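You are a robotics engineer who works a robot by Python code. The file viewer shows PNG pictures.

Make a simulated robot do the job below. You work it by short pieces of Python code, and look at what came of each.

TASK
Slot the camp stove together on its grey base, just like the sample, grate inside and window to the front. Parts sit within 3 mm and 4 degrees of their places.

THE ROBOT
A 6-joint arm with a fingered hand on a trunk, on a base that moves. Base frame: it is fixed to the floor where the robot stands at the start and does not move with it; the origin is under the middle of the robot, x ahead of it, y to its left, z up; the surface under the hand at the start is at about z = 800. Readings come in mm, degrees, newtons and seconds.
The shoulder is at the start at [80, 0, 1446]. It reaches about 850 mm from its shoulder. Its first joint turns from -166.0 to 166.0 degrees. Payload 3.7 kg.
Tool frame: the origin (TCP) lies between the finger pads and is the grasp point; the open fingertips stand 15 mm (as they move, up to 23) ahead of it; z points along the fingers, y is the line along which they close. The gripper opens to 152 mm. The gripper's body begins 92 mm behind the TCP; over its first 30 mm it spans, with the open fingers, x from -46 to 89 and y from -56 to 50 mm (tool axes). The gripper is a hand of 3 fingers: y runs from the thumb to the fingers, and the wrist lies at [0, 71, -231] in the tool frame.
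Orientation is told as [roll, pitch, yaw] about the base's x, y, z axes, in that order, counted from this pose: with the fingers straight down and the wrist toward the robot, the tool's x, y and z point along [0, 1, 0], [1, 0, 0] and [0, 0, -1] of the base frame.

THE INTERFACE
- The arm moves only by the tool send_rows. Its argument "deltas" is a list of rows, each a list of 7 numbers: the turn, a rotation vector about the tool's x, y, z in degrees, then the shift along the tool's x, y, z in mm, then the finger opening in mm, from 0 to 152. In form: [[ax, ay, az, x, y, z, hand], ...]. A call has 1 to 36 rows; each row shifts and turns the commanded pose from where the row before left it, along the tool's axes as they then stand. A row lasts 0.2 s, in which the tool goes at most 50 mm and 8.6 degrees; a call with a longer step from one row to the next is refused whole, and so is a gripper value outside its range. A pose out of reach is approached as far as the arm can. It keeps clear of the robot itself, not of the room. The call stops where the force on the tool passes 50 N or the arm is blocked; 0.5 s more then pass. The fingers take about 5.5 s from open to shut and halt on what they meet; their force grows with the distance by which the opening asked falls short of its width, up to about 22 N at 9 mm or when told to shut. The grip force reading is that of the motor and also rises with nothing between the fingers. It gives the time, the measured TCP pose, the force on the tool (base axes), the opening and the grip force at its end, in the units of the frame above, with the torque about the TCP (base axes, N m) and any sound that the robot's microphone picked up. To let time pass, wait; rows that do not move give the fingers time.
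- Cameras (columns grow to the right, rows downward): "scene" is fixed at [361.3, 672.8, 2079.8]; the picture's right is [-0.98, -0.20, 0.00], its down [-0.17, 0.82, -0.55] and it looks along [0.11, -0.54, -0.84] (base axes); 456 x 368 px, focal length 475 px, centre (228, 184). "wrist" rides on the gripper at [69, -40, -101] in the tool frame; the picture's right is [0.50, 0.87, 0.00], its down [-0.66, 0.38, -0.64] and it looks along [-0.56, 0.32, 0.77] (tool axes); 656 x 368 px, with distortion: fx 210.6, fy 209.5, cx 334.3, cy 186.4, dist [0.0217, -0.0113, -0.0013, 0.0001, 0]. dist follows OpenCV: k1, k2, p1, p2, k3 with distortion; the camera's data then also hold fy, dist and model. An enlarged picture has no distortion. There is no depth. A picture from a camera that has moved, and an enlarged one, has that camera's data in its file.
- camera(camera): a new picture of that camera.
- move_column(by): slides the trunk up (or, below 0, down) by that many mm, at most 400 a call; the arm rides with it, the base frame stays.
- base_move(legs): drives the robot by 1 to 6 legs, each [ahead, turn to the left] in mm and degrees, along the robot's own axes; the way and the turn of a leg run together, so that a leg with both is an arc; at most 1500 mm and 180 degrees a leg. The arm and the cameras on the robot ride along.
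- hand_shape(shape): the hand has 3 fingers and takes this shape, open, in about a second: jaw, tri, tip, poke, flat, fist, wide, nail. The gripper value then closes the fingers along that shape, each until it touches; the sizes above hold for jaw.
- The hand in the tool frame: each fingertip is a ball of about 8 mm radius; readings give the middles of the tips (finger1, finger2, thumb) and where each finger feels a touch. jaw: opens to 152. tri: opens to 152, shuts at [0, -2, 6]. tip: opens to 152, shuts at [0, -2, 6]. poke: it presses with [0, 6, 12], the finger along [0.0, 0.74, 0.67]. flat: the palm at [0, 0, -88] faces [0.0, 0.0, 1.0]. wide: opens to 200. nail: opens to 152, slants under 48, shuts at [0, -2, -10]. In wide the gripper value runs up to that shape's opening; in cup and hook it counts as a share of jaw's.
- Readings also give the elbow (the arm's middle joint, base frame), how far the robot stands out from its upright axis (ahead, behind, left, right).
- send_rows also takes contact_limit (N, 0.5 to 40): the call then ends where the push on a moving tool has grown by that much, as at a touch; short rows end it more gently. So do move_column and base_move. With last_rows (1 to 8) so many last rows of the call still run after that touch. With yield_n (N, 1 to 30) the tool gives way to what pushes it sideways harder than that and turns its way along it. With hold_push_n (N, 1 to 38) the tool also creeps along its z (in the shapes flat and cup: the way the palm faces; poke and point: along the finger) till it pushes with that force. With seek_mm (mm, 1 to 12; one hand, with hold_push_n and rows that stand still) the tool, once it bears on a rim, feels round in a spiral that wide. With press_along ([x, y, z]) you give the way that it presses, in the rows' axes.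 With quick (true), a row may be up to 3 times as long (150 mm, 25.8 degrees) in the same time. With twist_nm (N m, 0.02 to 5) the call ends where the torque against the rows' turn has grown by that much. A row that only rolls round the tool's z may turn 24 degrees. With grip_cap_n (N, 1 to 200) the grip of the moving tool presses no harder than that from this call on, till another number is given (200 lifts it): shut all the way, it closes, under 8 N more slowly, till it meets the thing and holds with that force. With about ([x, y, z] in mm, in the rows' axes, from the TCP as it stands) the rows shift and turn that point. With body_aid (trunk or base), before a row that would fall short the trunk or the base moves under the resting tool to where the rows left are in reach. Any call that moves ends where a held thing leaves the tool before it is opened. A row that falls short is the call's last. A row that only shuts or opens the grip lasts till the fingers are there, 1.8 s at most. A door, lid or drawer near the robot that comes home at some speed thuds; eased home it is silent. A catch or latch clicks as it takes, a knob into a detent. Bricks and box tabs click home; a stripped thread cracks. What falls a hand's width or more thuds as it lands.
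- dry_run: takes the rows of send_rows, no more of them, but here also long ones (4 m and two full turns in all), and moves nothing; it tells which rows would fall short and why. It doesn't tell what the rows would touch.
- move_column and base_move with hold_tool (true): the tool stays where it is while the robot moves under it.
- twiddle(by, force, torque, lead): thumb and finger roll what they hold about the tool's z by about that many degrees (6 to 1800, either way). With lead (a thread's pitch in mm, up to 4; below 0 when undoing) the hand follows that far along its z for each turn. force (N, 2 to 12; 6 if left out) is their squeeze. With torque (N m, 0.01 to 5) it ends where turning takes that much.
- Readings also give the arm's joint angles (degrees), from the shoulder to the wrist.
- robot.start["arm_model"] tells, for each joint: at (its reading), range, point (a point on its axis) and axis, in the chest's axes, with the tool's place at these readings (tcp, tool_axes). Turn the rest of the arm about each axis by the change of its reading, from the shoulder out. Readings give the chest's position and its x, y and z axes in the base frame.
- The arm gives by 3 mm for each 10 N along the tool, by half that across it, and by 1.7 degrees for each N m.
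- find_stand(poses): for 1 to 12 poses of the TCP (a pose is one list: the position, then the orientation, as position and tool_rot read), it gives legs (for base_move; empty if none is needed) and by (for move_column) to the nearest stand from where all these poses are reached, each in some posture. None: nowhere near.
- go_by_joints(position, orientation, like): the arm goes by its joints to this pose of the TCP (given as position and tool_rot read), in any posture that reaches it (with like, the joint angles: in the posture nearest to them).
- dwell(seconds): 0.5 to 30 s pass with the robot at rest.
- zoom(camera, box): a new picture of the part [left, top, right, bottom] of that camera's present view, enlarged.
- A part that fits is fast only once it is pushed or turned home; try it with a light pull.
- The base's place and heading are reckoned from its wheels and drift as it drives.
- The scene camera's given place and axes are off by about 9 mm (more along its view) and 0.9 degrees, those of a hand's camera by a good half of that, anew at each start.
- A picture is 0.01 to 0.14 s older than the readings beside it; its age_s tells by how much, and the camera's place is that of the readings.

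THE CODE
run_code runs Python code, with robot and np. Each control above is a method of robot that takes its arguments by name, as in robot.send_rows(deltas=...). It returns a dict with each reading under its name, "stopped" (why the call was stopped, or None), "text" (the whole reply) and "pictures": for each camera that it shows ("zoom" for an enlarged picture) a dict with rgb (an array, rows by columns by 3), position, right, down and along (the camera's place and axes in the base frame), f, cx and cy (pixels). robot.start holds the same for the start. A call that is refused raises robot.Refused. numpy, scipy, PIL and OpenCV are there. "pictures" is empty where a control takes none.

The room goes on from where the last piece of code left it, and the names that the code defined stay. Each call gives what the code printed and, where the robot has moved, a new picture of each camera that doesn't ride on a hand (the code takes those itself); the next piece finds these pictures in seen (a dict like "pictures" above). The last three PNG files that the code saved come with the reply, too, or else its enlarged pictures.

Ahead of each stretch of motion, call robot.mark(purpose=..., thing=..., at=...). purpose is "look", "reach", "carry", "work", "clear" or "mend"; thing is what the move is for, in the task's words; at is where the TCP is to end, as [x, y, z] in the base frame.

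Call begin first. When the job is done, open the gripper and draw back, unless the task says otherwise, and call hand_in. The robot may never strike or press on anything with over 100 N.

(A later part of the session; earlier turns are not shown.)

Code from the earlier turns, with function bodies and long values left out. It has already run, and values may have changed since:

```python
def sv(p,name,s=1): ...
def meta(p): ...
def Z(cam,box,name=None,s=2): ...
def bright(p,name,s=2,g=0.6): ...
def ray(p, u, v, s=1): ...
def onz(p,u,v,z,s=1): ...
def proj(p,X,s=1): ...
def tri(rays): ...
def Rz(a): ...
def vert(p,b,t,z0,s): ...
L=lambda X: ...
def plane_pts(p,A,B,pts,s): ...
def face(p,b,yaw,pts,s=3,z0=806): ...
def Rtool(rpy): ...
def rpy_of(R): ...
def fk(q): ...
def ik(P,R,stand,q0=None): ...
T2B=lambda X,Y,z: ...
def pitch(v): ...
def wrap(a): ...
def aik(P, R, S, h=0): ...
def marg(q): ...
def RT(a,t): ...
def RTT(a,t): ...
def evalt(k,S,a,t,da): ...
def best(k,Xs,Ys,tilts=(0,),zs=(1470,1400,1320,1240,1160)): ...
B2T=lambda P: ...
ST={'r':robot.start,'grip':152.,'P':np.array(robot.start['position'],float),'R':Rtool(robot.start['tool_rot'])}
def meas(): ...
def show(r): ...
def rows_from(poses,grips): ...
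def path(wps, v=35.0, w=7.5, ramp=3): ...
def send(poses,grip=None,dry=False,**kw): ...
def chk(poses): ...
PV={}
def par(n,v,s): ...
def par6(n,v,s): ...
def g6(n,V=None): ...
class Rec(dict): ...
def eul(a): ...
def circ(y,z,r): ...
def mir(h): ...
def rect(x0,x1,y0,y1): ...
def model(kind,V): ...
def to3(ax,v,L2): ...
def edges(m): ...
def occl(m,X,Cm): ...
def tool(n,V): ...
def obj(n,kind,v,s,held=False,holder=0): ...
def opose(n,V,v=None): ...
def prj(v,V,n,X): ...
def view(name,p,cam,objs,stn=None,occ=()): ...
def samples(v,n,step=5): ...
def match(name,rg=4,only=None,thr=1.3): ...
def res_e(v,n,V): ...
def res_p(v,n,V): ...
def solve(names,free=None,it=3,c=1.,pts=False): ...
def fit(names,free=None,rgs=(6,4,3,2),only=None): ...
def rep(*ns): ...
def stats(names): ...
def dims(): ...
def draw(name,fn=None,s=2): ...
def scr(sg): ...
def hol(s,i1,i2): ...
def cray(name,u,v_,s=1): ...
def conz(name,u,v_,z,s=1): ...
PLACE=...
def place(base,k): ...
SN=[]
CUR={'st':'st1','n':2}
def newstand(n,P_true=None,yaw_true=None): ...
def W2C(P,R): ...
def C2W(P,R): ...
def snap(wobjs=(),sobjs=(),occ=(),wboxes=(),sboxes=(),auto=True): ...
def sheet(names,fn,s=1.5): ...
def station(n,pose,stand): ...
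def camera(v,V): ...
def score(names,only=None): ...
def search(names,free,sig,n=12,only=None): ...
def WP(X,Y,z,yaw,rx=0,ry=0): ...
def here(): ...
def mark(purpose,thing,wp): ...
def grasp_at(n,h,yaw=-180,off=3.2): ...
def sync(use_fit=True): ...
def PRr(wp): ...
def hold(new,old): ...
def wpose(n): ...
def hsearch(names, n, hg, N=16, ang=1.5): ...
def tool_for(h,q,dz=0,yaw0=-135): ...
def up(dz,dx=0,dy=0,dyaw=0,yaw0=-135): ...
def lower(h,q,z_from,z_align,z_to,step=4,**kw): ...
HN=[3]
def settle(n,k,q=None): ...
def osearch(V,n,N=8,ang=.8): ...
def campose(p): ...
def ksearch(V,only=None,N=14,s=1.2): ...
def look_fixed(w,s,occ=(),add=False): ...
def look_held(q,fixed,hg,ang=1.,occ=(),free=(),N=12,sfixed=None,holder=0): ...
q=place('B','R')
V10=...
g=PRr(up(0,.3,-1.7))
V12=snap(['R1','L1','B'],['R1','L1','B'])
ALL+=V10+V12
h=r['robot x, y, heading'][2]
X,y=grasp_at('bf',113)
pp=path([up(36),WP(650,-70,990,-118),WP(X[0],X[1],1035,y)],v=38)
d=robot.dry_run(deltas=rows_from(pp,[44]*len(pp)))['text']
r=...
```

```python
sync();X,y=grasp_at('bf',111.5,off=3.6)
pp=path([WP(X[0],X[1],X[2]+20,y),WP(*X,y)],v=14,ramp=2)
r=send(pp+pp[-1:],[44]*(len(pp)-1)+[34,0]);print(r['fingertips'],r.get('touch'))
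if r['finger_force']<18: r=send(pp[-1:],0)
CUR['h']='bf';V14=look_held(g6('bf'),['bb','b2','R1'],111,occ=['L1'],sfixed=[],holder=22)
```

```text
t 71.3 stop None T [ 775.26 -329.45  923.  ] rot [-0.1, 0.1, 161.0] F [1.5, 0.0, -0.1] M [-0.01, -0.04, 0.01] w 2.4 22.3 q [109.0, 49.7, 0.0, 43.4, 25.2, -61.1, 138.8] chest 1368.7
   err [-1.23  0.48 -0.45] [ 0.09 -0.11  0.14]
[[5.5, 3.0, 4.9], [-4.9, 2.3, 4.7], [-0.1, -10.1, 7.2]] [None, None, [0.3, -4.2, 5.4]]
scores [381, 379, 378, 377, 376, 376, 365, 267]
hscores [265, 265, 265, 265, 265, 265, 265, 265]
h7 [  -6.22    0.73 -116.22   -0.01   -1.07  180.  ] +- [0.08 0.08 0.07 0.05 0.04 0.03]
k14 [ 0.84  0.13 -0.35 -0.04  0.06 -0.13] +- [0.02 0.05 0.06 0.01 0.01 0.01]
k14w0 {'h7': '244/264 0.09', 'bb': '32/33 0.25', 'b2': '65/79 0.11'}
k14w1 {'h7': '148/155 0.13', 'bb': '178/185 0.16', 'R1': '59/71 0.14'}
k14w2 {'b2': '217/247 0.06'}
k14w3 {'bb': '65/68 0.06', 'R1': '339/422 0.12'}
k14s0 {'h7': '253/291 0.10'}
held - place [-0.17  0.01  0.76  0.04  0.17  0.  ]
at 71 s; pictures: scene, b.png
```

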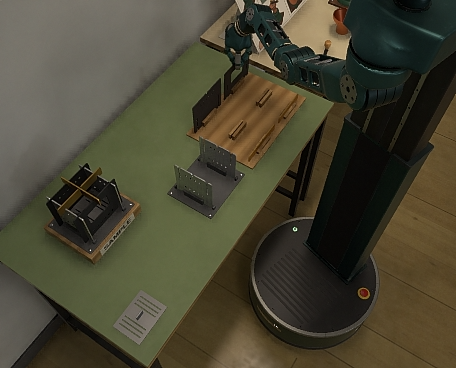

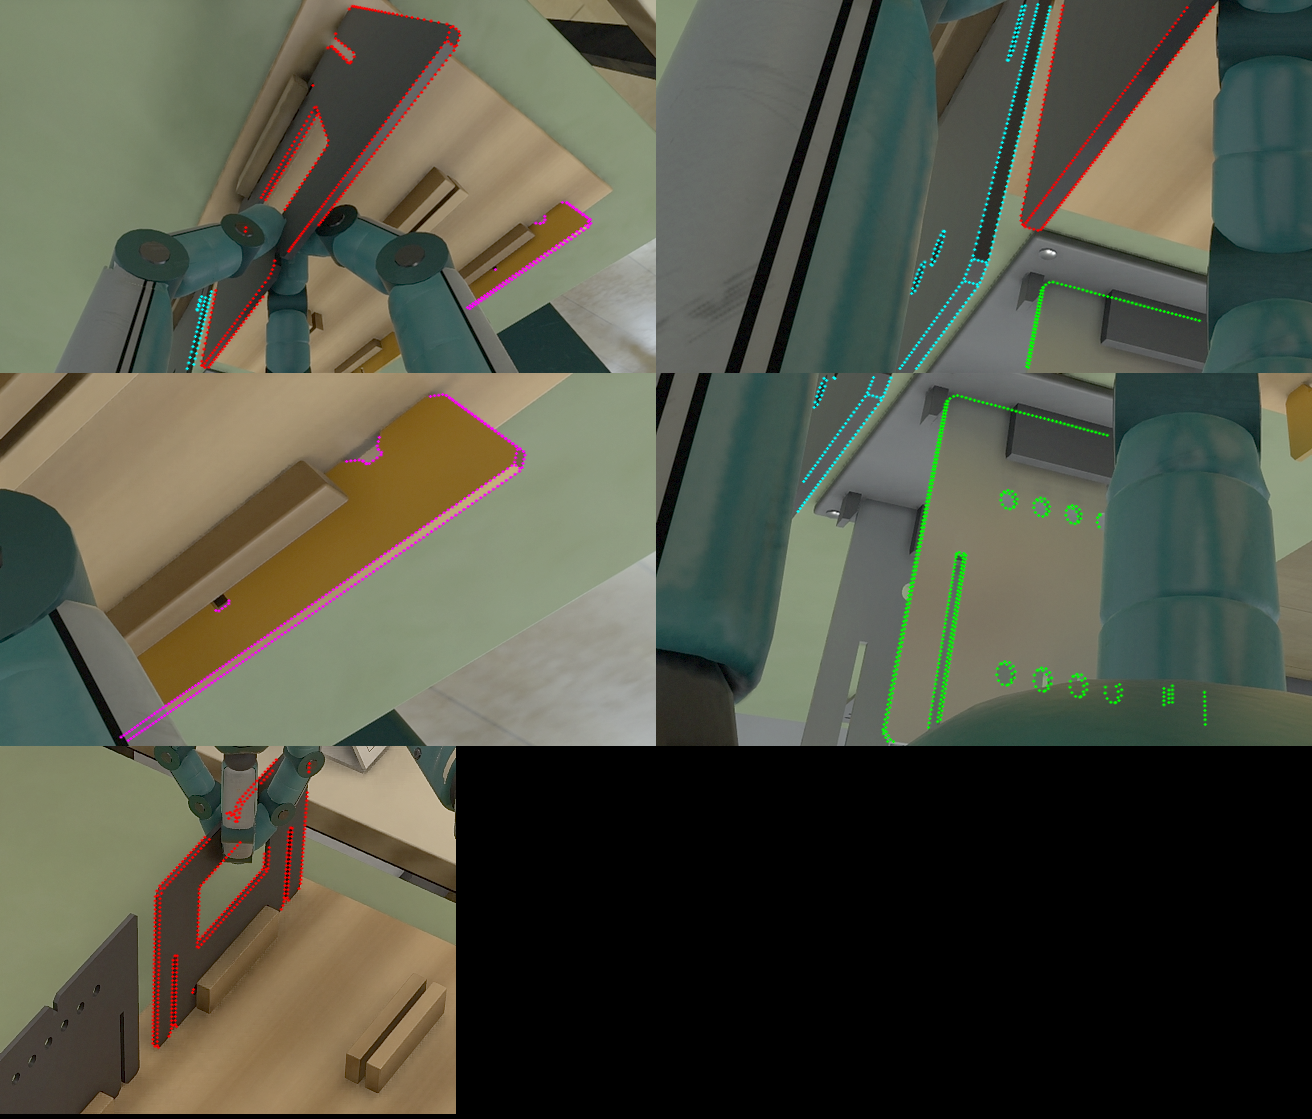

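```python
q=place('B','F');h=CUR['h'];mark('carry','black wall with the window',tool_for(h,q))
r=robot.move_column(by=107);ST['r']=r;show(r);sync(False)
hd=r['robot x, y, heading'][2];DD=240
P,e=WP(q[0]-3.5,q[1],1072,q[5]-180);P=P-Rz(hd)@[DD,0,0]
pp=path([((ST['P']*.6+P*.4)+T2B(-15,-20,18),e),(P,e)],v=32,ramp=4);chk(pp)
d=robot.dry_run(deltas=rows_from(pp,[0]*len(pp)))['text'];print(d)
if 'every row is in reach' in d and r['gripper_width']>1.5:
    r=send(pp,0);print(r['text'])
sv(robot.camera(camera='wrist')['pictures']['wrist'],'a.png',2)
```

```text
t 73.1 stop None T [ 775.87 -329.65 1030.4 ] rot [-0.1, 0.0, 161.0] F [0.3, 0.9, -1.5] M [0.01, -0.02, -0.01] w 2.4 22.0 q [108.9, 49.7, 0.0, 43.5, 25.1, -61.2, 139.0] chest 1475.8
[ 768.97 -327.8  1032.88] [109.1   47.71   0.    48.07  24.72 -63.76 139.81 580.23]
[ 707.68 -307.02 1053.74] [111.06  34.63   0.    78.27  23.4  -80.13 145.36 514.5 ]
[ 629.23 -264.24 1066.97] [112.63  21.42   0.   104.9   23.9  -92.97 149.5  427.82]
[ 557.95 -208.4  1071.09] [ 112.35    8.79    0.    125.58   24.11 -100.22  152.99  345.47]
[ 510.53 -159.67 1072.19] [ 109.73   -1.09    0.    138.51   22.81 -102.31  155.93  288.97]
[ 505.63 -153.91 1072.2 ] [ 109.22   -2.23    0.    139.81   22.51 -102.31  156.32  283.16]
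every row is in reach
fingertips at the last pose, as now bent (base frame): [[412.0, -328.0, 1068.0], [416.0, -319.0, 1068.0], [426.0, -328.0, 1067.0]]
t 76.4 stop None T [ 504.8  -153.38 1074.1 ] rot [0.0, 0.1, 161.0] F [0.5, 0.1, -2.8] M [0.01, -0.01, 0.01] w 2.4 22.1 q [109.3, -2.2, 0.0, 140.2, 22.5, -102.6, 156.5] chest 1476.5
   err [-0.84  0.52  1.9 ] [-0.01 -0.12  0.13]
t: 76.4
position: [416.3, -324.1, 1074.1]
tool_rot: [0.0, 0.1, 161.0]
ft_force: [0.5, 0.1, -2.8]
ft_torque: [0.01, -0.01, 0.01]
gripper_width: 2.4
finger_force: 22.1
shape: jaw
fingertips: [[4.8, 3.5, 4.9], [-4.9, 2.3, 4.7], [-0.1, -10.1, 7.2]]
touch: [-, -, [-0.1, -4.9, 5.5]]
joint angles: [109.3, -2.2, 0.0, 140.2, 22.5, -102.6, 156.5]
elbow: [234.0, -138.1, 1133.7]
joints allow a turn about the tool's z of: [10.0, -30.0]
trunk travel left (down, up): [-837.0, 3.0]
robot x, y, heading: [173.6, -183.2, 54.5]
stands out: [268.0, 268.0, 304.0, 361.0]
chest position: [174.0, -184.5, 1476.5]
chest axes: [[0.5788, 0.8155, -0.0001], [-0.8155, 0.5788, 0.0001], [0.0001, 0.0, 1.0]]
at 76 s; pictures: scene, a.png
```

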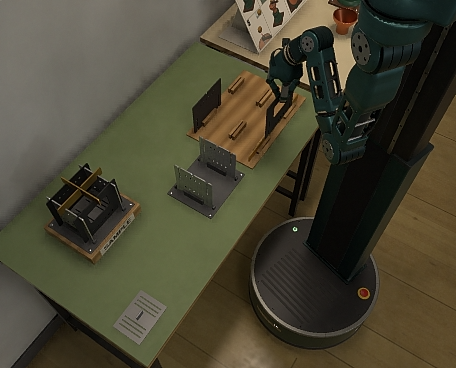

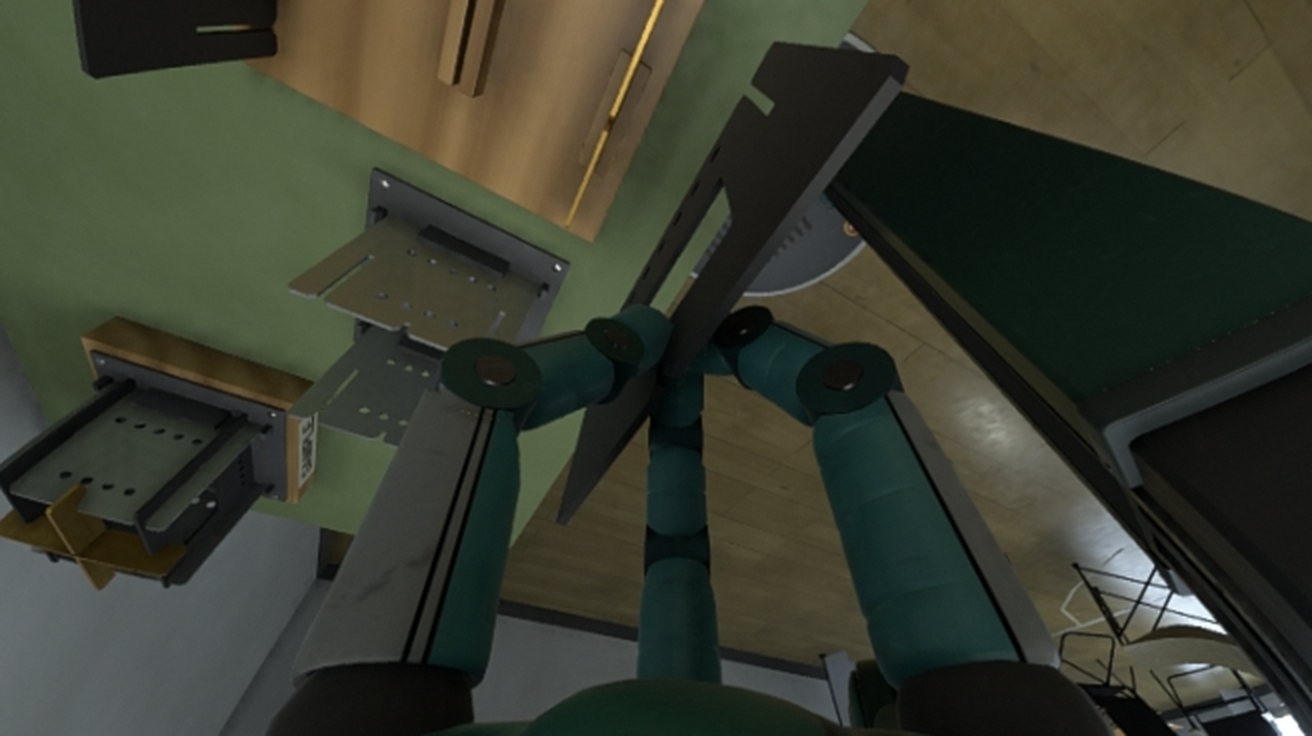

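```python
V15=look_held(q,['B','R1','L1'],111,ang=2)
if wpose(CUR['h'])[2]-q[2]>148:
    r=robot.base_move(legs=[[240,0]]);ST['r']=r;show(r);print(r['robot x, y, heading']);sync(False)
    newstand('st2');n='h%d'%HN[0];HN[0]+=1;hold(n,CUR['h'])
    V16=snap([n,'B','R1','L1'],[n,'B','R1','L1']);k=CUR['k']
    search([v for v in V16 if 'w' in v],{'st2',k},{'st2':[3,3,0,0,0,.4]},20,only=['B','R1','L1'])
    hsearch(V16,n,111,16,2);fit(V16,{n,k,'st2'},(4,2,2));rep(n,k,'st2');stats(V16);print(wpose(n)-q);sheet(V16,'b.png',1)
```

```text
scores [1244, 1244, 1243, 1243, 1243, 1243, 1242, 1242]
hscores [255, 108, 98, 53, 50, 49, 42, 41]
h8 [  -1.14    0.74 -115.93   -0.05    1.69  180.  ] +- [0.05 0.09 0.12 0.05 0.03 0.03]
k15 [ 0.42  0.4  -0.01 -0.03  0.01 -0.11] +- [0.06 0.05 0.07 0.01 0.01 0.01]
k15w0 {'h8': '294/314 0.14', 'B': '61/79 0.16', 'R1': '134/163 0.14', 'L1': '100/145 0.31'}
k15w1 {'B': '179/211 0.13', 'R1': '483/586 0.14', 'L1': '98/141 0.07'}
k15w2 {'B': '198/223 0.14', 'R1': '525/625 0.11', 'L1': '95/134 0.09'}
k15w3 {'B': '64/83 0.19', 'R1': '166/246 0.18', 'L1': '353/617 0.10'}
k15s0 {'h8': '354/412 0.12'}
k15s1 {'B': '233/258 0.18', 'R1': '147/213 0.16', 'L1': '317/380 0.07'}
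k15s2 {'B': '124/132 0.16', 'R1': '306/396 0.10', 'L1': '141/170 0.07'}
k15s3 {'B': '223/241 0.17', 'R1': '58/95 0.15', 'L1': '318/380 0.08'}
held - place [ -67.58 -230.9   154.47   -0.09    1.59    0.02]
t 78.7 stop None T [ 561.92   82.88 1073.3 ] rot [0.0, 0.1, 161.3] F [0.8, -0.1, -2.2] M [0.01, 0.01, -0.03] w 2.4 21.8 q [109.3, -2.2, 0.0, 140.2, 22.6, -102.6, 156.5] chest 1476.1
[309.6, 10.4, 55.4]
scores [1008, 1008, 556, 540, 417, 355, 306, 270]
hscores [743, 729, 578, 370, 319, 256, 250, 164]
h9 [  -1.15    0.67 -115.69   -0.01    1.71  180.08] +- [0.02 0.02 0.07 0.02 0.01 0.01]
k16 [ 0.   -0.    0.17 -0.04  0.04 -0.  ] +- [0.55 0.55 0.27 0.04 0.04 0.12]
st2 [ 4.94 -4.99  0.05 -0.    0.01 -1.21] +- [0.58 0.59 0.26 0.04 0.04 0.12]
k16w0 {'h9': '312/330 0.13', 'B': '67/85 0.30', 'R1': '36/48 0.23', 'L1': '130/162 0.12'}
k16w1 {'h9': '262/270 0.13', 'B': '207/237 0.27', 'R1': '156/166 0.29', 'L1': '240/255 0.10'}
k16w2 {'h9': '139/139 0.15', 'B': '262/270 0.51', 'R1': '370/390 0.30'}
k16w3 {'h9': '176/182 0.31', 'B': '167/182 0.07', 'L1': '506/526 0.07'}
k16s0 {'h9': '389/435 0.19', 'B': '75/84 0.24', 'R1': '220/290 0.10', 'L1': '157/180 0.07'}
k16s1 {'h9': '234/248 0.15', 'B': '192/207 0.21', 'R1': '125/158 0.13', 'L1': '326/374 0.08'}
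k16s2 {'h9': '190/204 0.13', 'B': '179/190 0.20', 'R1': '47/56 0.10', 'L1': '332/374 0.08'}
[ -4.97   1.03 154.32  -0.05   1.66   0.52]
at 79 s; pictures: scene, b.png
```

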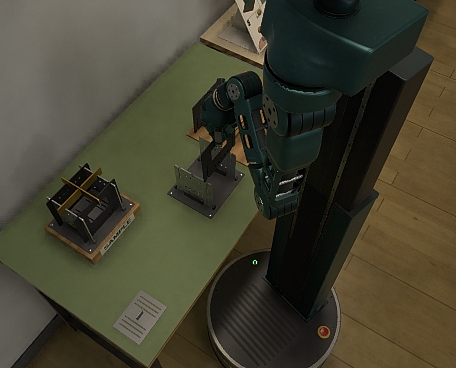

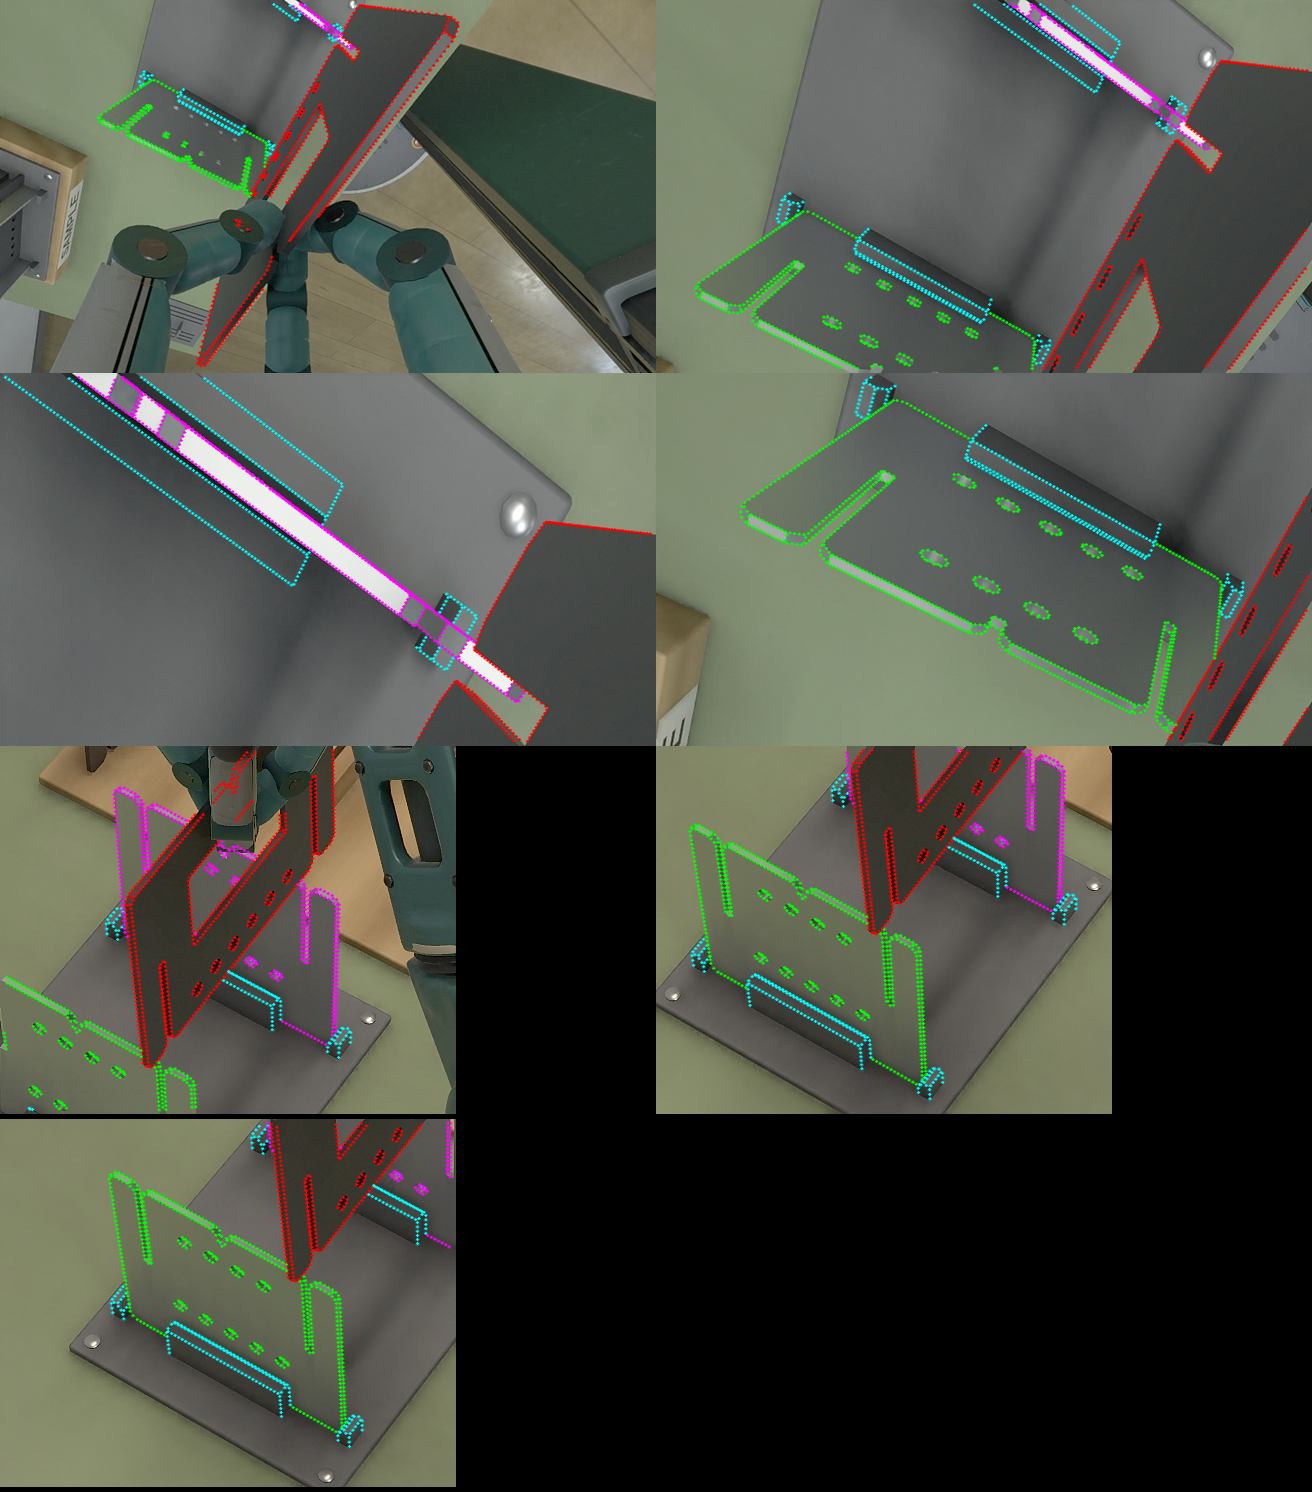

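```python
def cross_place(k,Ln,Rn,hh=100):
    x=PLACE[k][1][0];pts=[]
    for n in(Ln,Rn):
        P,R=opose(n,PV);pts.append(P+R@[0,-x,hh])
    m=(pts[0]+pts[1])/2;d=pts[0]-pts[1];q=place('B',k);q[:2]=m[:2];q[5]=np.degrees(np.arctan2(d[1],d[0]))-90;return q
ALL+=V16;fit(ALL,rgs=(2,2));q=cross_place('F','L1','R1');print(q-place('B','F'),wpose(CUR['h'])-q)
r=lower(CUR['h'],q,154,136,74,step=4.8,contact_limit=5)
V17=look_held(q,['B','R1','L1'],111)
```

```text
[-0.59 -0.22  0.    0.    0.   -0.16] [ -4.36   1.19 154.05  -0.04   1.64   0.64]
t 82.5 stop None T [563.95  83.45 993.2 ] rot [-0.1, 1.6, 160.9] F [0.3, -0.5, -2.4] M [-0.01, 0.02, 0.0] w 2.4 22.3 q [109.9, -10.9, 0.0, 127.7, 23.1, -81.7, 148.4] chest 1476.2
   err [ 0.94  1.82 -0.15] [0.08 0.09 0.25]
scores [899, 885, 619, 433, 426, 310, 292, 285]
hscores [798, 798, 798, 798, 797, 797, 797, 797]
h10 [  -0.82    0.62 -116.01    0.01    1.86  180.02] +- [0.02 0.02 0.05 0.02 0.01 0.01]
k17 [-0.21 -1.69 -1.15  0.03 -0.03 -0.15] +- [0.02 0.02 0.03 0.01 0.01 0.01]
k17w0 {'h10': '301/321 0.11', 'B': '82/91 0.27', 'R1': '62/62 0.43', 'L1': '162/187 0.11'}
k17w1 {'h10': '348/361 0.11', 'B': '189/201 0.37', 'R1': '157/166 0.32', 'L1': '216/238 0.10'}
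k17w2 {'h10': '120/127 0.07', 'B': '192/205 0.32', 'R1': '389/431 0.25'}
k17w3 {'h10': '57/68 0.15', 'B': '186/197 0.17', 'L1': '483/526 0.07'}
k17s0 {'h10': '290/355 0.08', 'B': '154/177 0.22', 'R1': '126/161 0.12', 'L1': '255/287 0.12'}
k17s1 {'h10': '259/322 0.08', 'B': '67/79 0.19', 'R1': '151/198 0.10', 'L1': '127/150 0.11'}
k17s2 {'h10': '268/309 0.07', 'B': '172/188 0.20', 'R1': '31/39 0.14', 'L1': '305/342 0.10'}
held - place [ 0.29  0.41 72.66  0.14  0.23  0.08]
at 83 s; pictures: scene, b.png
```

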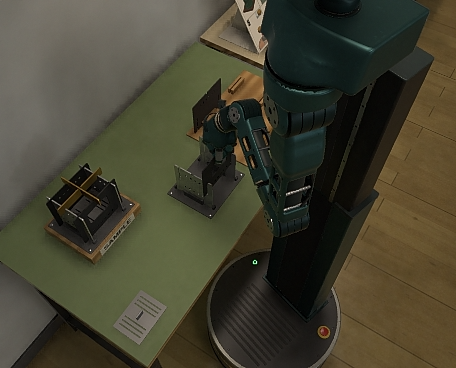

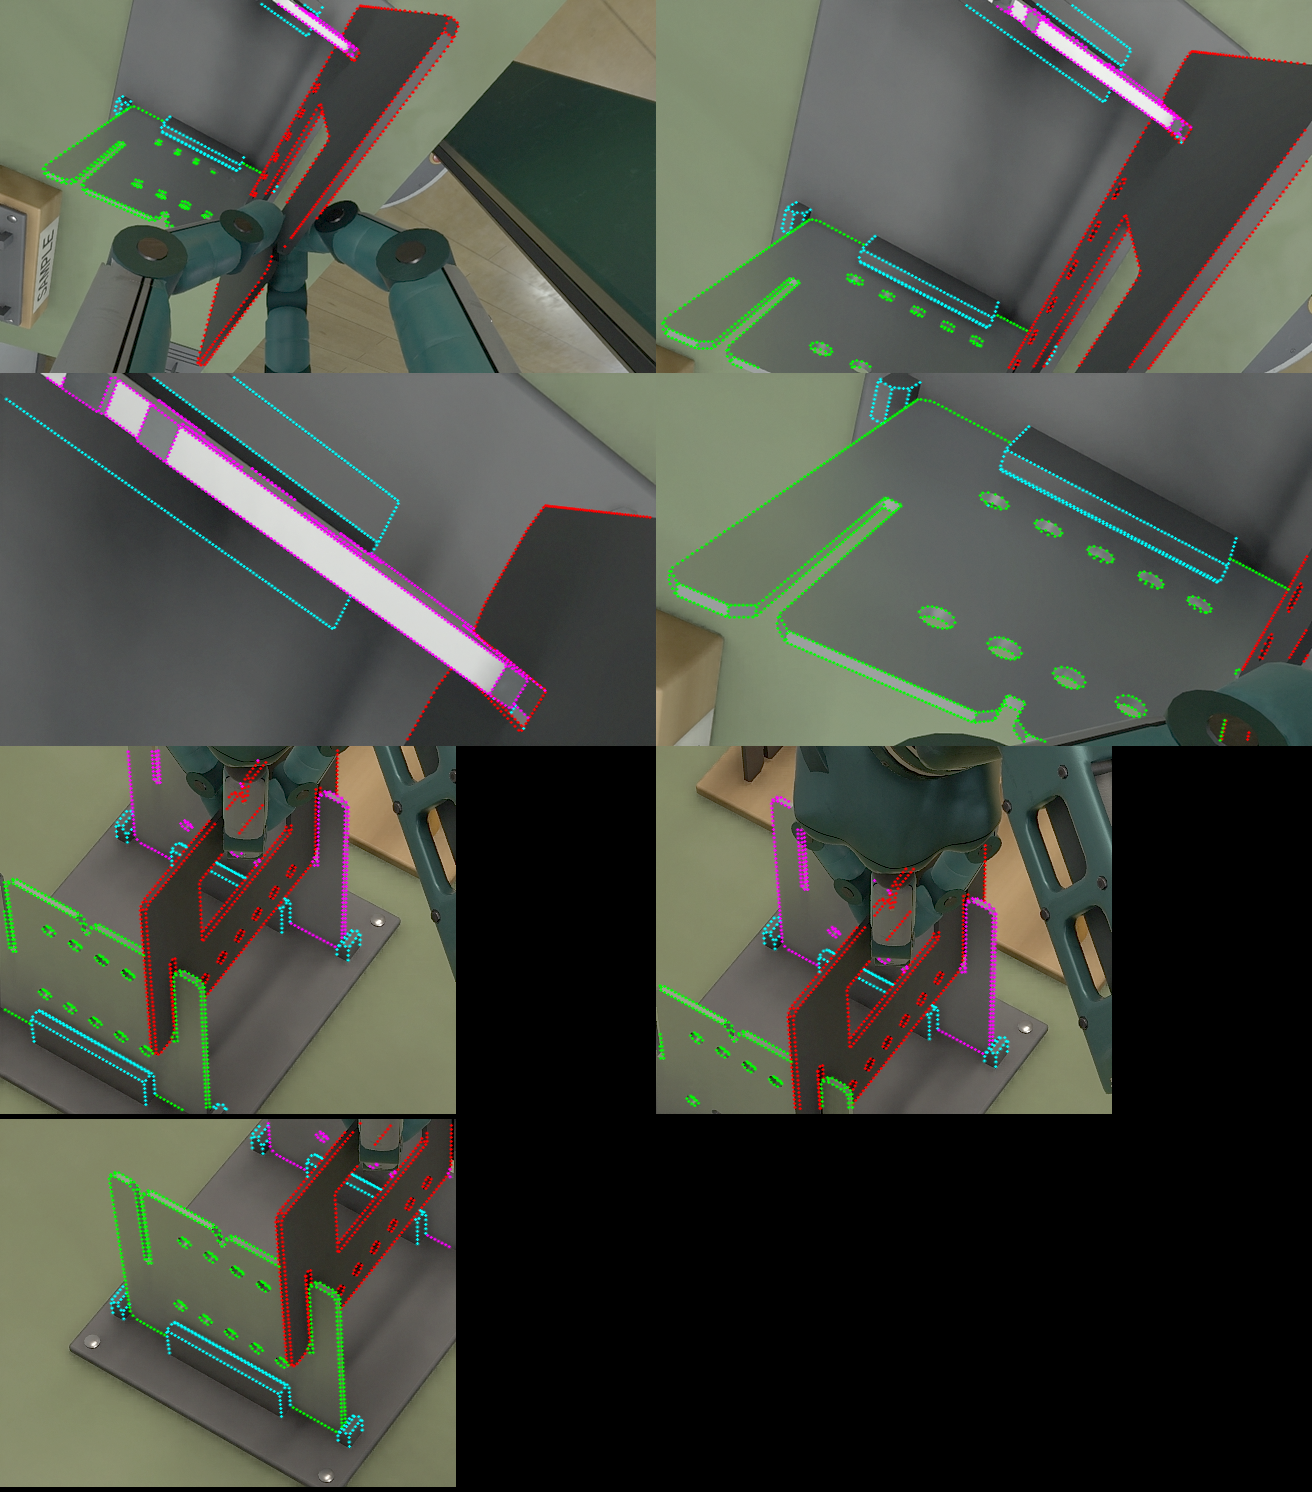

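```python
r=lower(CUR['h'],q,72.7,64,-1.8,step=4.8,contact_limit=6)
V18=look_held(q,['B','R1','L1'],111)
```

```text
t 86.2 stop None T [561.55  81.88 919.4 ] rot [0.3, 2.0, 160.9] F [1.9, 1.1, 1.8] M [0.0, -0.01, 0.0] w 2.3 21.8 q [110.4, -13.7, 0.0, 113.7, 25.4, -66.0, 140.6] chest 1476.0
   err [-1.44  0.27  1.83] [-0.29 -0.14  0.22]
scores [764, 760, 687, 506, 500, 352, 330, 277]
hscores [722, 720, 720, 719, 715, 714, 638, 512]
h11 [  -0.29   -0.01 -115.81    0.3     2.08  180.18] +- [0.02 0.04 0.06 0.02 0.01 0.02]
k18 [ 0.86 -1.01 -0.26  0.05 -0.05 -0.3 ] +- [0.01 0.01 0.03 0.01 0.02 0.01]
k18w0 {'h11': '271/294 0.10', 'B': '98/112 0.15', 'R1': '125/135 0.37', 'L1': '190/273 0.14'}
k18w1 {'h11': '300/322 0.10', 'B': '200/222 0.27', 'R1': '202/223 0.39', 'L1': '144/153 0.10'}
k18w2 {'h11': '266/280 0.09', 'B': '131/141 0.59', 'R1': '393/414 0.43'}
k18w3 {'h11': '173/194 0.13', 'B': '109/126 0.13', 'L1': '395/516 0.17'}
k18s0 {'h11': '239/289 0.18', 'B': '138/152 0.23', 'R1': '32/54 0.27', 'L1': '241/276 0.43'}
k18s1 {'h11': '142/177 0.16', 'B': '41/51 0.14', 'R1': '110/161 0.42', 'L1': '144/158 0.30'}
k18s2 {'h11': '226/277 0.20', 'B': '144/160 0.20', 'R1': '12/13 0.70', 'L1': '294/333 0.40'}
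held - place [-0.75 -0.59 -0.04  0.04  0.03  0.08]
at 86 s; pictures: scene, b.png
```

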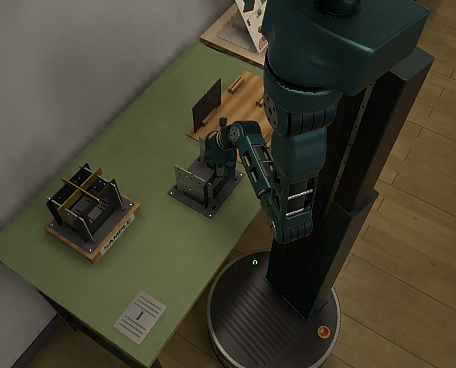

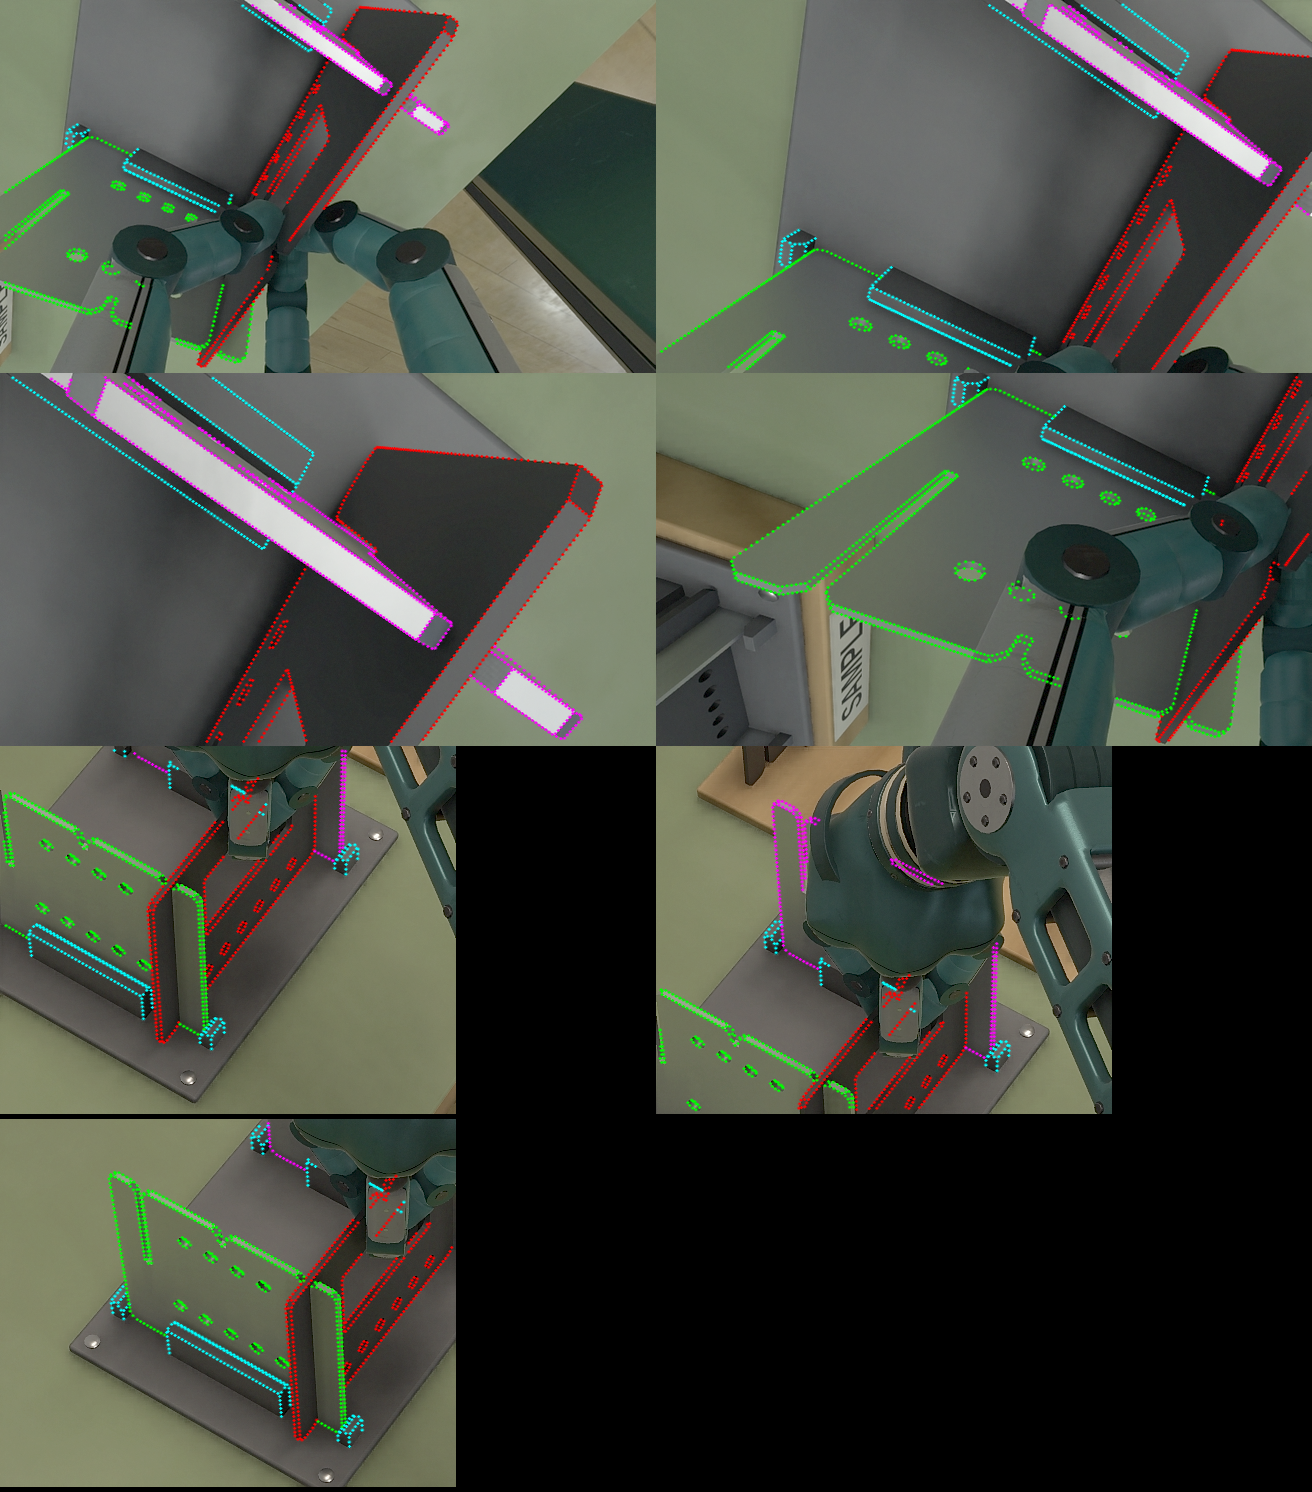

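```python
sync();robot.mark(purpose='clear',thing='black wall with the window',at=[float(v) for v in ST['P']+[0,0,40]])
g=PRr(up(.6,1.0,.6));r=send([g,g],[0,36])
settle('F1','F',wpose(CUR['h'])+[.5,.3,0,0,0,0]);settle('R2','R',g6('R1'));settle('L2','L',g6('L1'))
V19=snap(['F1','R2','L2','B'],['F1','R2','L2','B']);ksearch(V19,['B','L2','R2']);osearch(V19,'F1',6,.3);fit(V19,{CUR['k'],'F1','R2','L2'},(4,3,2,2));stats(V19)
for n in('F1','R2','L2'): print(n,g6(n)-place('B',n[0]))
fit(['g1'],{'G'},(3,2));rep('G')
sync();X,y=grasp_at('G',18,yaw=0);print(X,y)
ppg=path([up(38),WP(555,200,975,-150),WP(535,430,945,-55),WP(X[0],X[1],X[2]+51+26,y)],v=38);chk(ppg);send(ppg,40,dry=True)
```

```text
t 88.1 stop None T [563.49  83.27 917.5 ] rot [0.4, 2.0, 160.9] F [0.4, 0.4, -0.9] M [0.01, 0.02, 0.01] w 36.7 0.1 q [110.0, -13.7, 0.0, 113.4, 25.1, -65.7, 140.8] chest 1476.7
   err [ 0.07  1.79 -2.24] [-0.15  0.05  0.3 ]
scores [493, 423, 344, 331, 315, 286, 279, 268]
scores [786, 785, 785, 785, 785, 784]
k19w0 {'F1': '338/375 0.11', 'R2': '86/138 0.73', 'L2': '172/244 0.10', 'B': '80/94 0.16'}
k19w1 {'F1': '271/292 0.08', 'R2': '250/411 0.81', 'B': '140/147 0.33'}
k19w2 {'F1': '291/330 0.11', 'L2': '386/476 0.08', 'B': '78/85 0.13'}
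k19w3 {'F1': '340/379 0.07', 'R2': '139/219 0.56', 'L2': '152/170 0.10', 'B': '158/171 0.26'}
k19s0 {'F1': '237/304 0.07', 'R2': '24/38 0.30', 'L2': '265/294 0.09', 'B': '135/156 0.20'}
k19s1 {'F1': '127/176 0.06', 'R2': '93/140 1.25', 'L2': '151/164 0.07', 'B': '37/56 0.19'}
k19s2 {'F1': '234/302 0.07', 'R2': '12/13 1.26', 'L2': '310/346 0.08', 'B': '144/166 0.22'}
F1 [-1.97 -0.94  0.13 -0.02  0.63 -0.02]
R2 [-0.99 -0.31  0.15  0.14 -0.31 -0.31]
L2 [-0.8  -0.21  0.19  0.    0.03  0.22]
G [526.03 533.46 797.72  -0.     0.     0.78] +- [0.32 0.16 0.94 0.02 0.02 0.08]
[529.23 533.5  822.02] 0.7778954767643503
[562.89  81.28 929.74] [110.19 -13.66   0.   115.88  24.57 -67.88 142.08 385.52]
[554.92 142.31 971.56] [ 99.79 -16.14   0.   127.39  24.66 -78.46 143.26 337.76]
[544.99 222.35 974.77] [ 82.92 -17.72   0.   129.5   26.7  -81.53 139.54 328.7 ]
[537.92 283.45 971.49] [ 69.96 -15.58   0.   127.16  30.77 -85.28 132.26 338.75]
[532.05 336.19 964.88] [ 59.48 -11.05   0.   121.94  35.19 -90.41 123.11 360.76]
[527.09 383.59 956.02] [ 50.82  -5.02   0.   114.24  39.04 -96.51 112.31 392.04]
[522.79 428.68 945.96] [  43.11    2.12    0.    104.16   41.25 -102.89  100.06  430.55]
[519.04 472.13 932.53] [  36.09   10.15    0.     91.02   40.78 -108.46   85.4   476.05]
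[516.04 511.89 913.37] [  29.89   19.08    0.     73.86   36.38 -111.71   67.14  526.38]
[514.45 536.45 898.98] [  26.09   26.08    0.     59.33   31.04 -111.39   53.09  560.1 ]
[514.45 536.45 898.98] [  26.09   26.08    0.     59.33   31.04 -111.39   53.09  560.1 ]
28 every row is in reach
fingertips at the last pose, as now bent (base frame): [[694.0, 334.0, 897.0], [679.0, 291.0, 896.0], [650.0, 326.0, 896.0]]
at 88 s; pictures: scene, 221_zoom.png, 222_zoom.png, 223_zoom.png
```

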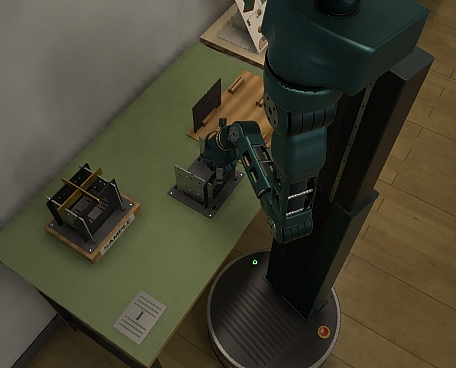

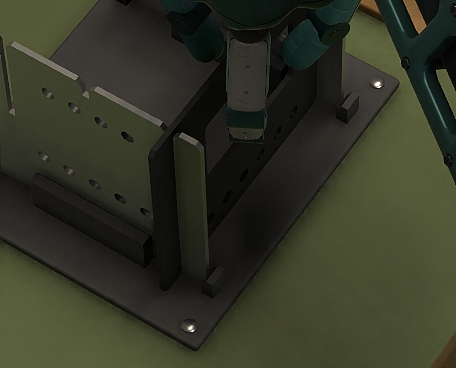

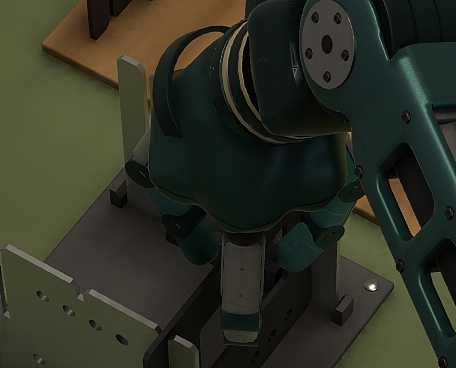

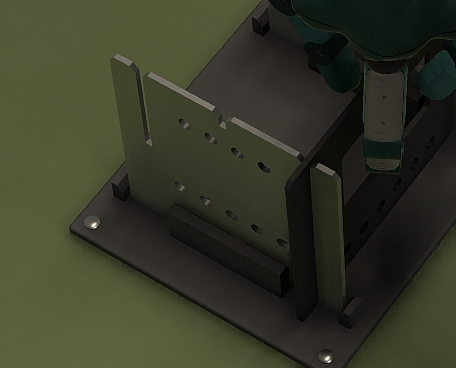

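```python
osearch(V19,'R2',12,.6);fit(V19,{CUR['k'],'F1','R2','L2'},(3,2,2));stats(V19[1:2])
for n in('F1','R2','L2'): print(n,g6(n)-place('B',n[0]))
sync();ppg=path([up(42),WP(555,200,978,-150),WP(535,430,945,-55),WP(X[0],X[1],X[2]+51+26,y)],v=38)
mark('reach','grate',WP(*X,y));r=send(ppg,40)
r=robot.move_column(by=float(1425-r['chest position'][2]));ST['r']=r;show(r)
V20=snap(['G','SB','SL','SF'],['G'],occ=SN,wboxes=[[280,120,390,200]]);k=CUR['k']
ksearch(V20,['G'],20,2);fit(V20+['g1'],{k,'G','gt','tz','tl','tt'},(4,3,2,2),only=['G']);stats(V20);rep(k,'G');print([PV[s] for s in('gt','tz','tl','tt')]);sheet(V20,'b.png',1);draw(V20[0],'a.png')
```

```text
scores [329, 328, 327, 325, 325, 325, 324, 324]
k19w1 {'F1': '249/293 0.09', 'R2': '302/431 0.04', 'B': '86/198 0.75'}
F1 [-2.02 -0.92  0.26 -0.05  0.62 -0.06]
R2 [ 0.08 -0.81  0.13 -0.46 -1.    0.21]
L2 [-0.82 -0.21  0.25  0.    0.05  0.2 ]
t 94.1 stop None T [513.98 538.99 901.3 ] rot [0.1, 0.1, -19.0] F [0.6, -0.1, 0.6] M [0.03, -0.01, -0.03] w 40.7 0.0 q [25.9, 26.0, 0.0, 60.3, 31.4, -112.2, 53.5] chest 1476.7
   err [-0.47  2.54  2.32] [0.09 0.11 0.02]
t 95.3 stop None T [513.72 539.11 852.1 ] rot [0.1, 0.1, -19.0] F [-0.3, 0.7, 0.0] M [0.01, 0.02, -0.03] w 40.7 0.0 q [25.9, 25.9, 0.0, 60.5, 31.4, -112.3, 53.7] chest 1425.1
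scores [512, 511, 506, 416, 402, 385, 371, 340]
k20w0 {'G': '767/839 0.10'}
k20w1 {'G': '777/803 0.08'}
k20w2 {}
k20w3 {}
k20w4 {}
k20s0 {'G': '541/623 0.17'}
k20 [ 0.58 -1.36 -0.32  0.03  0.05 -0.16] +- [0.14 0.08 0.4  0.06 0.06 0.05]
G [525.33 533.68 798.94   0.    -0.     0.85] +- [0.13 0.07 0.4  0.02 0.02 0.04]
[np.float64(2.9572756953087387), np.float64(25.625029258844854), np.float64(12.58928895124707), np.float64(1.7670295133608935)]
at 95 s; pictures: scene, b.png, a.png
```

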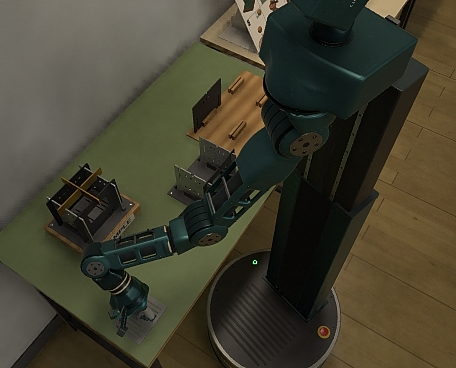

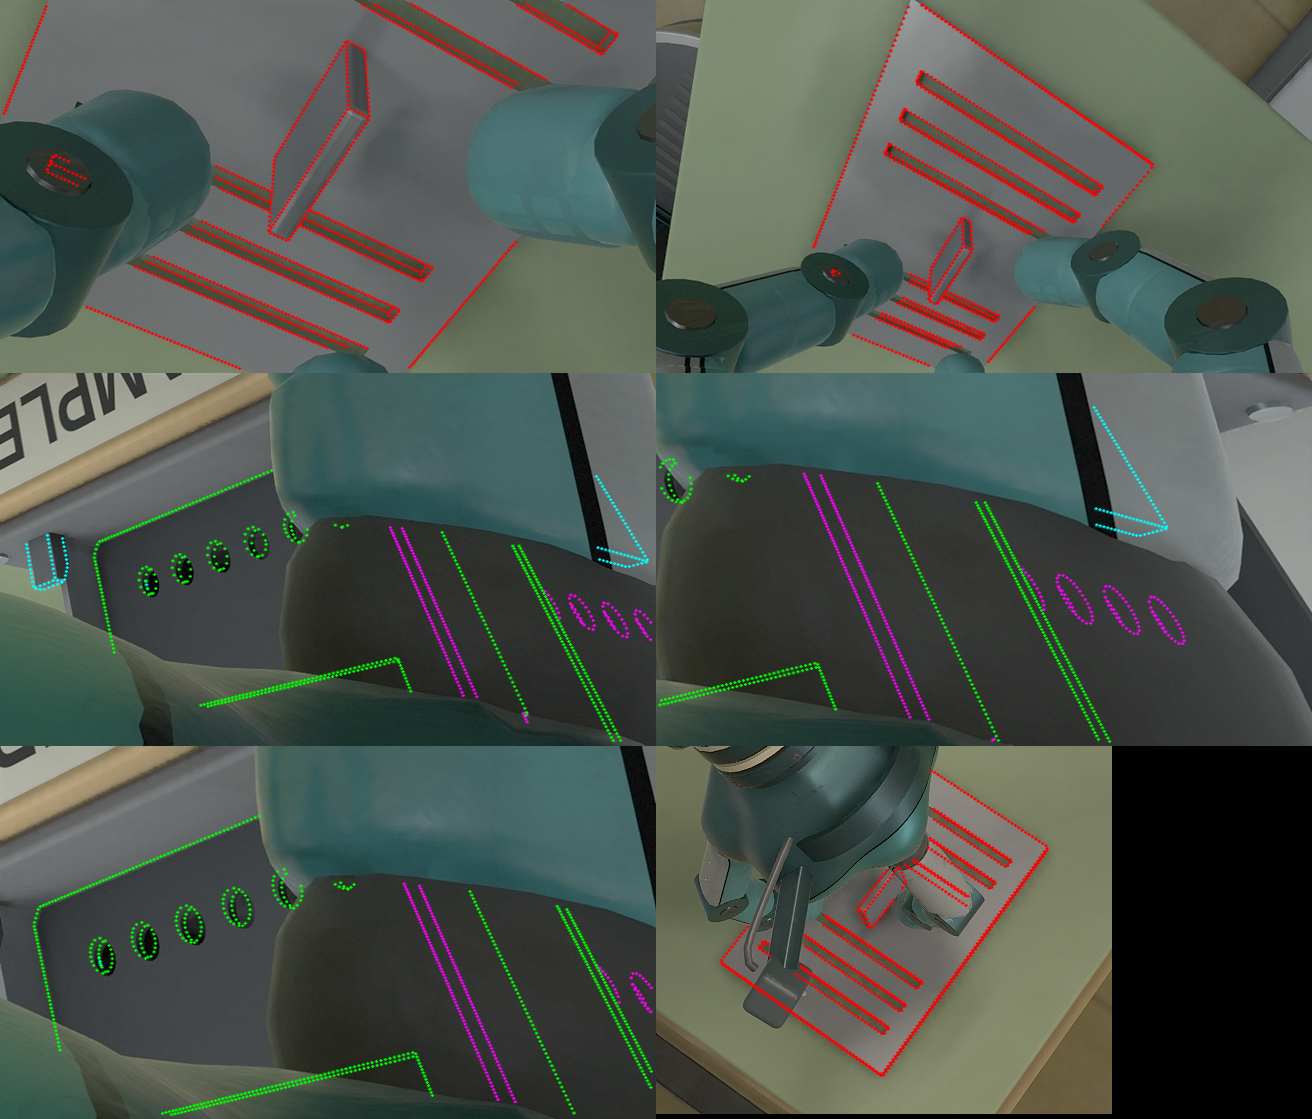

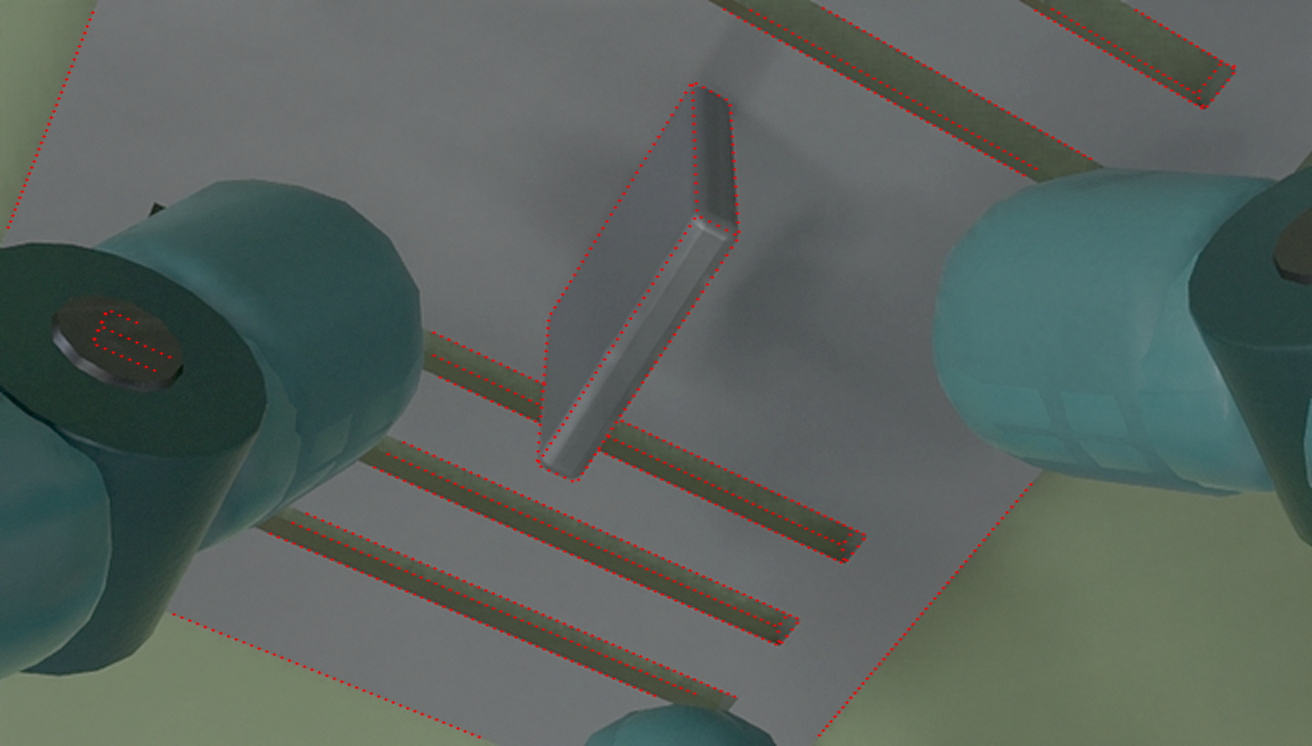

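```python
d=PV['gt']-2;par('gt',2,.1);PV['G.2']+=d;PV['tz']-=d
sync();X,y=grasp_at('G',16.5,yaw=0,off=3.6)
pp=path([WP(X[0],X[1],X[2]+16,y),WP(*X,y)],v=12,ramp=2)
r=send(pp+pp[-1:],[40]*(len(pp)-1)+[32,0]);print(r['fingertips'],r.get('touch'))
if r['finger_force']<18: r=send(pp[-1:],0)
n='h%d'%HN[0];HN[0]+=1;hold(n,'G');V21=snap([n],[n],wboxes=[[280,135,390,215]]);hsearch(V21,n,17,16,1.5);fit(V21,{n,CUR['k']},(4,2,2));rep(n,CUR['k']);stats(V21);print(wpose(n)-g6('G'));sheet(V21,'b.png',1)
```

```text
t 98.5 stop None T [515.62 536.95 821.5 ] rot [0.1, 0.1, -19.0] F [-0.5, 0.2, -0.9] M [-0.03, -0.02, 0.0] w 4.0 22.0 q [26.0, 27.8, 0.0, 50.7, 30.0, -105.5, 49.3] chest 1425.1
   err [ 1.46  0.27 -1.15] [ 0.09  0.11 -0.05]
[[6.0, 1.9, 5.4], [-5.8, 3.0, 4.3], [-0.2, -11.2, 6.7]] [[3.2, -0.2, 5.1], [-3.9, -1.0, 4.7], [-0.3, -6.1, 6.1]]
hscores [407, 407, 406, 405, 404, 402, 395, 395]
h12 [ -4.33  -0.09 -21.35  -0.12  -1.16  -0.05] +- [0.02 0.03 0.07 0.06 0.07 0.04]
k21 [-0.53 -0.3  -0.37  0.01 -0.01 -0.1 ] +- [0.17 0.09 0.46 0.11 0.11 0.07]
k21w0 {'h12': '323/450 0.11'}
k21w1 {'h12': '614/640 0.10'}
k21s0 {'h12': '494/542 0.23'}
[ 0.17 -0.09 -0.07 -0.01 -1.06 -0.2 ]
at 98 s; pictures: scene, b.png
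```

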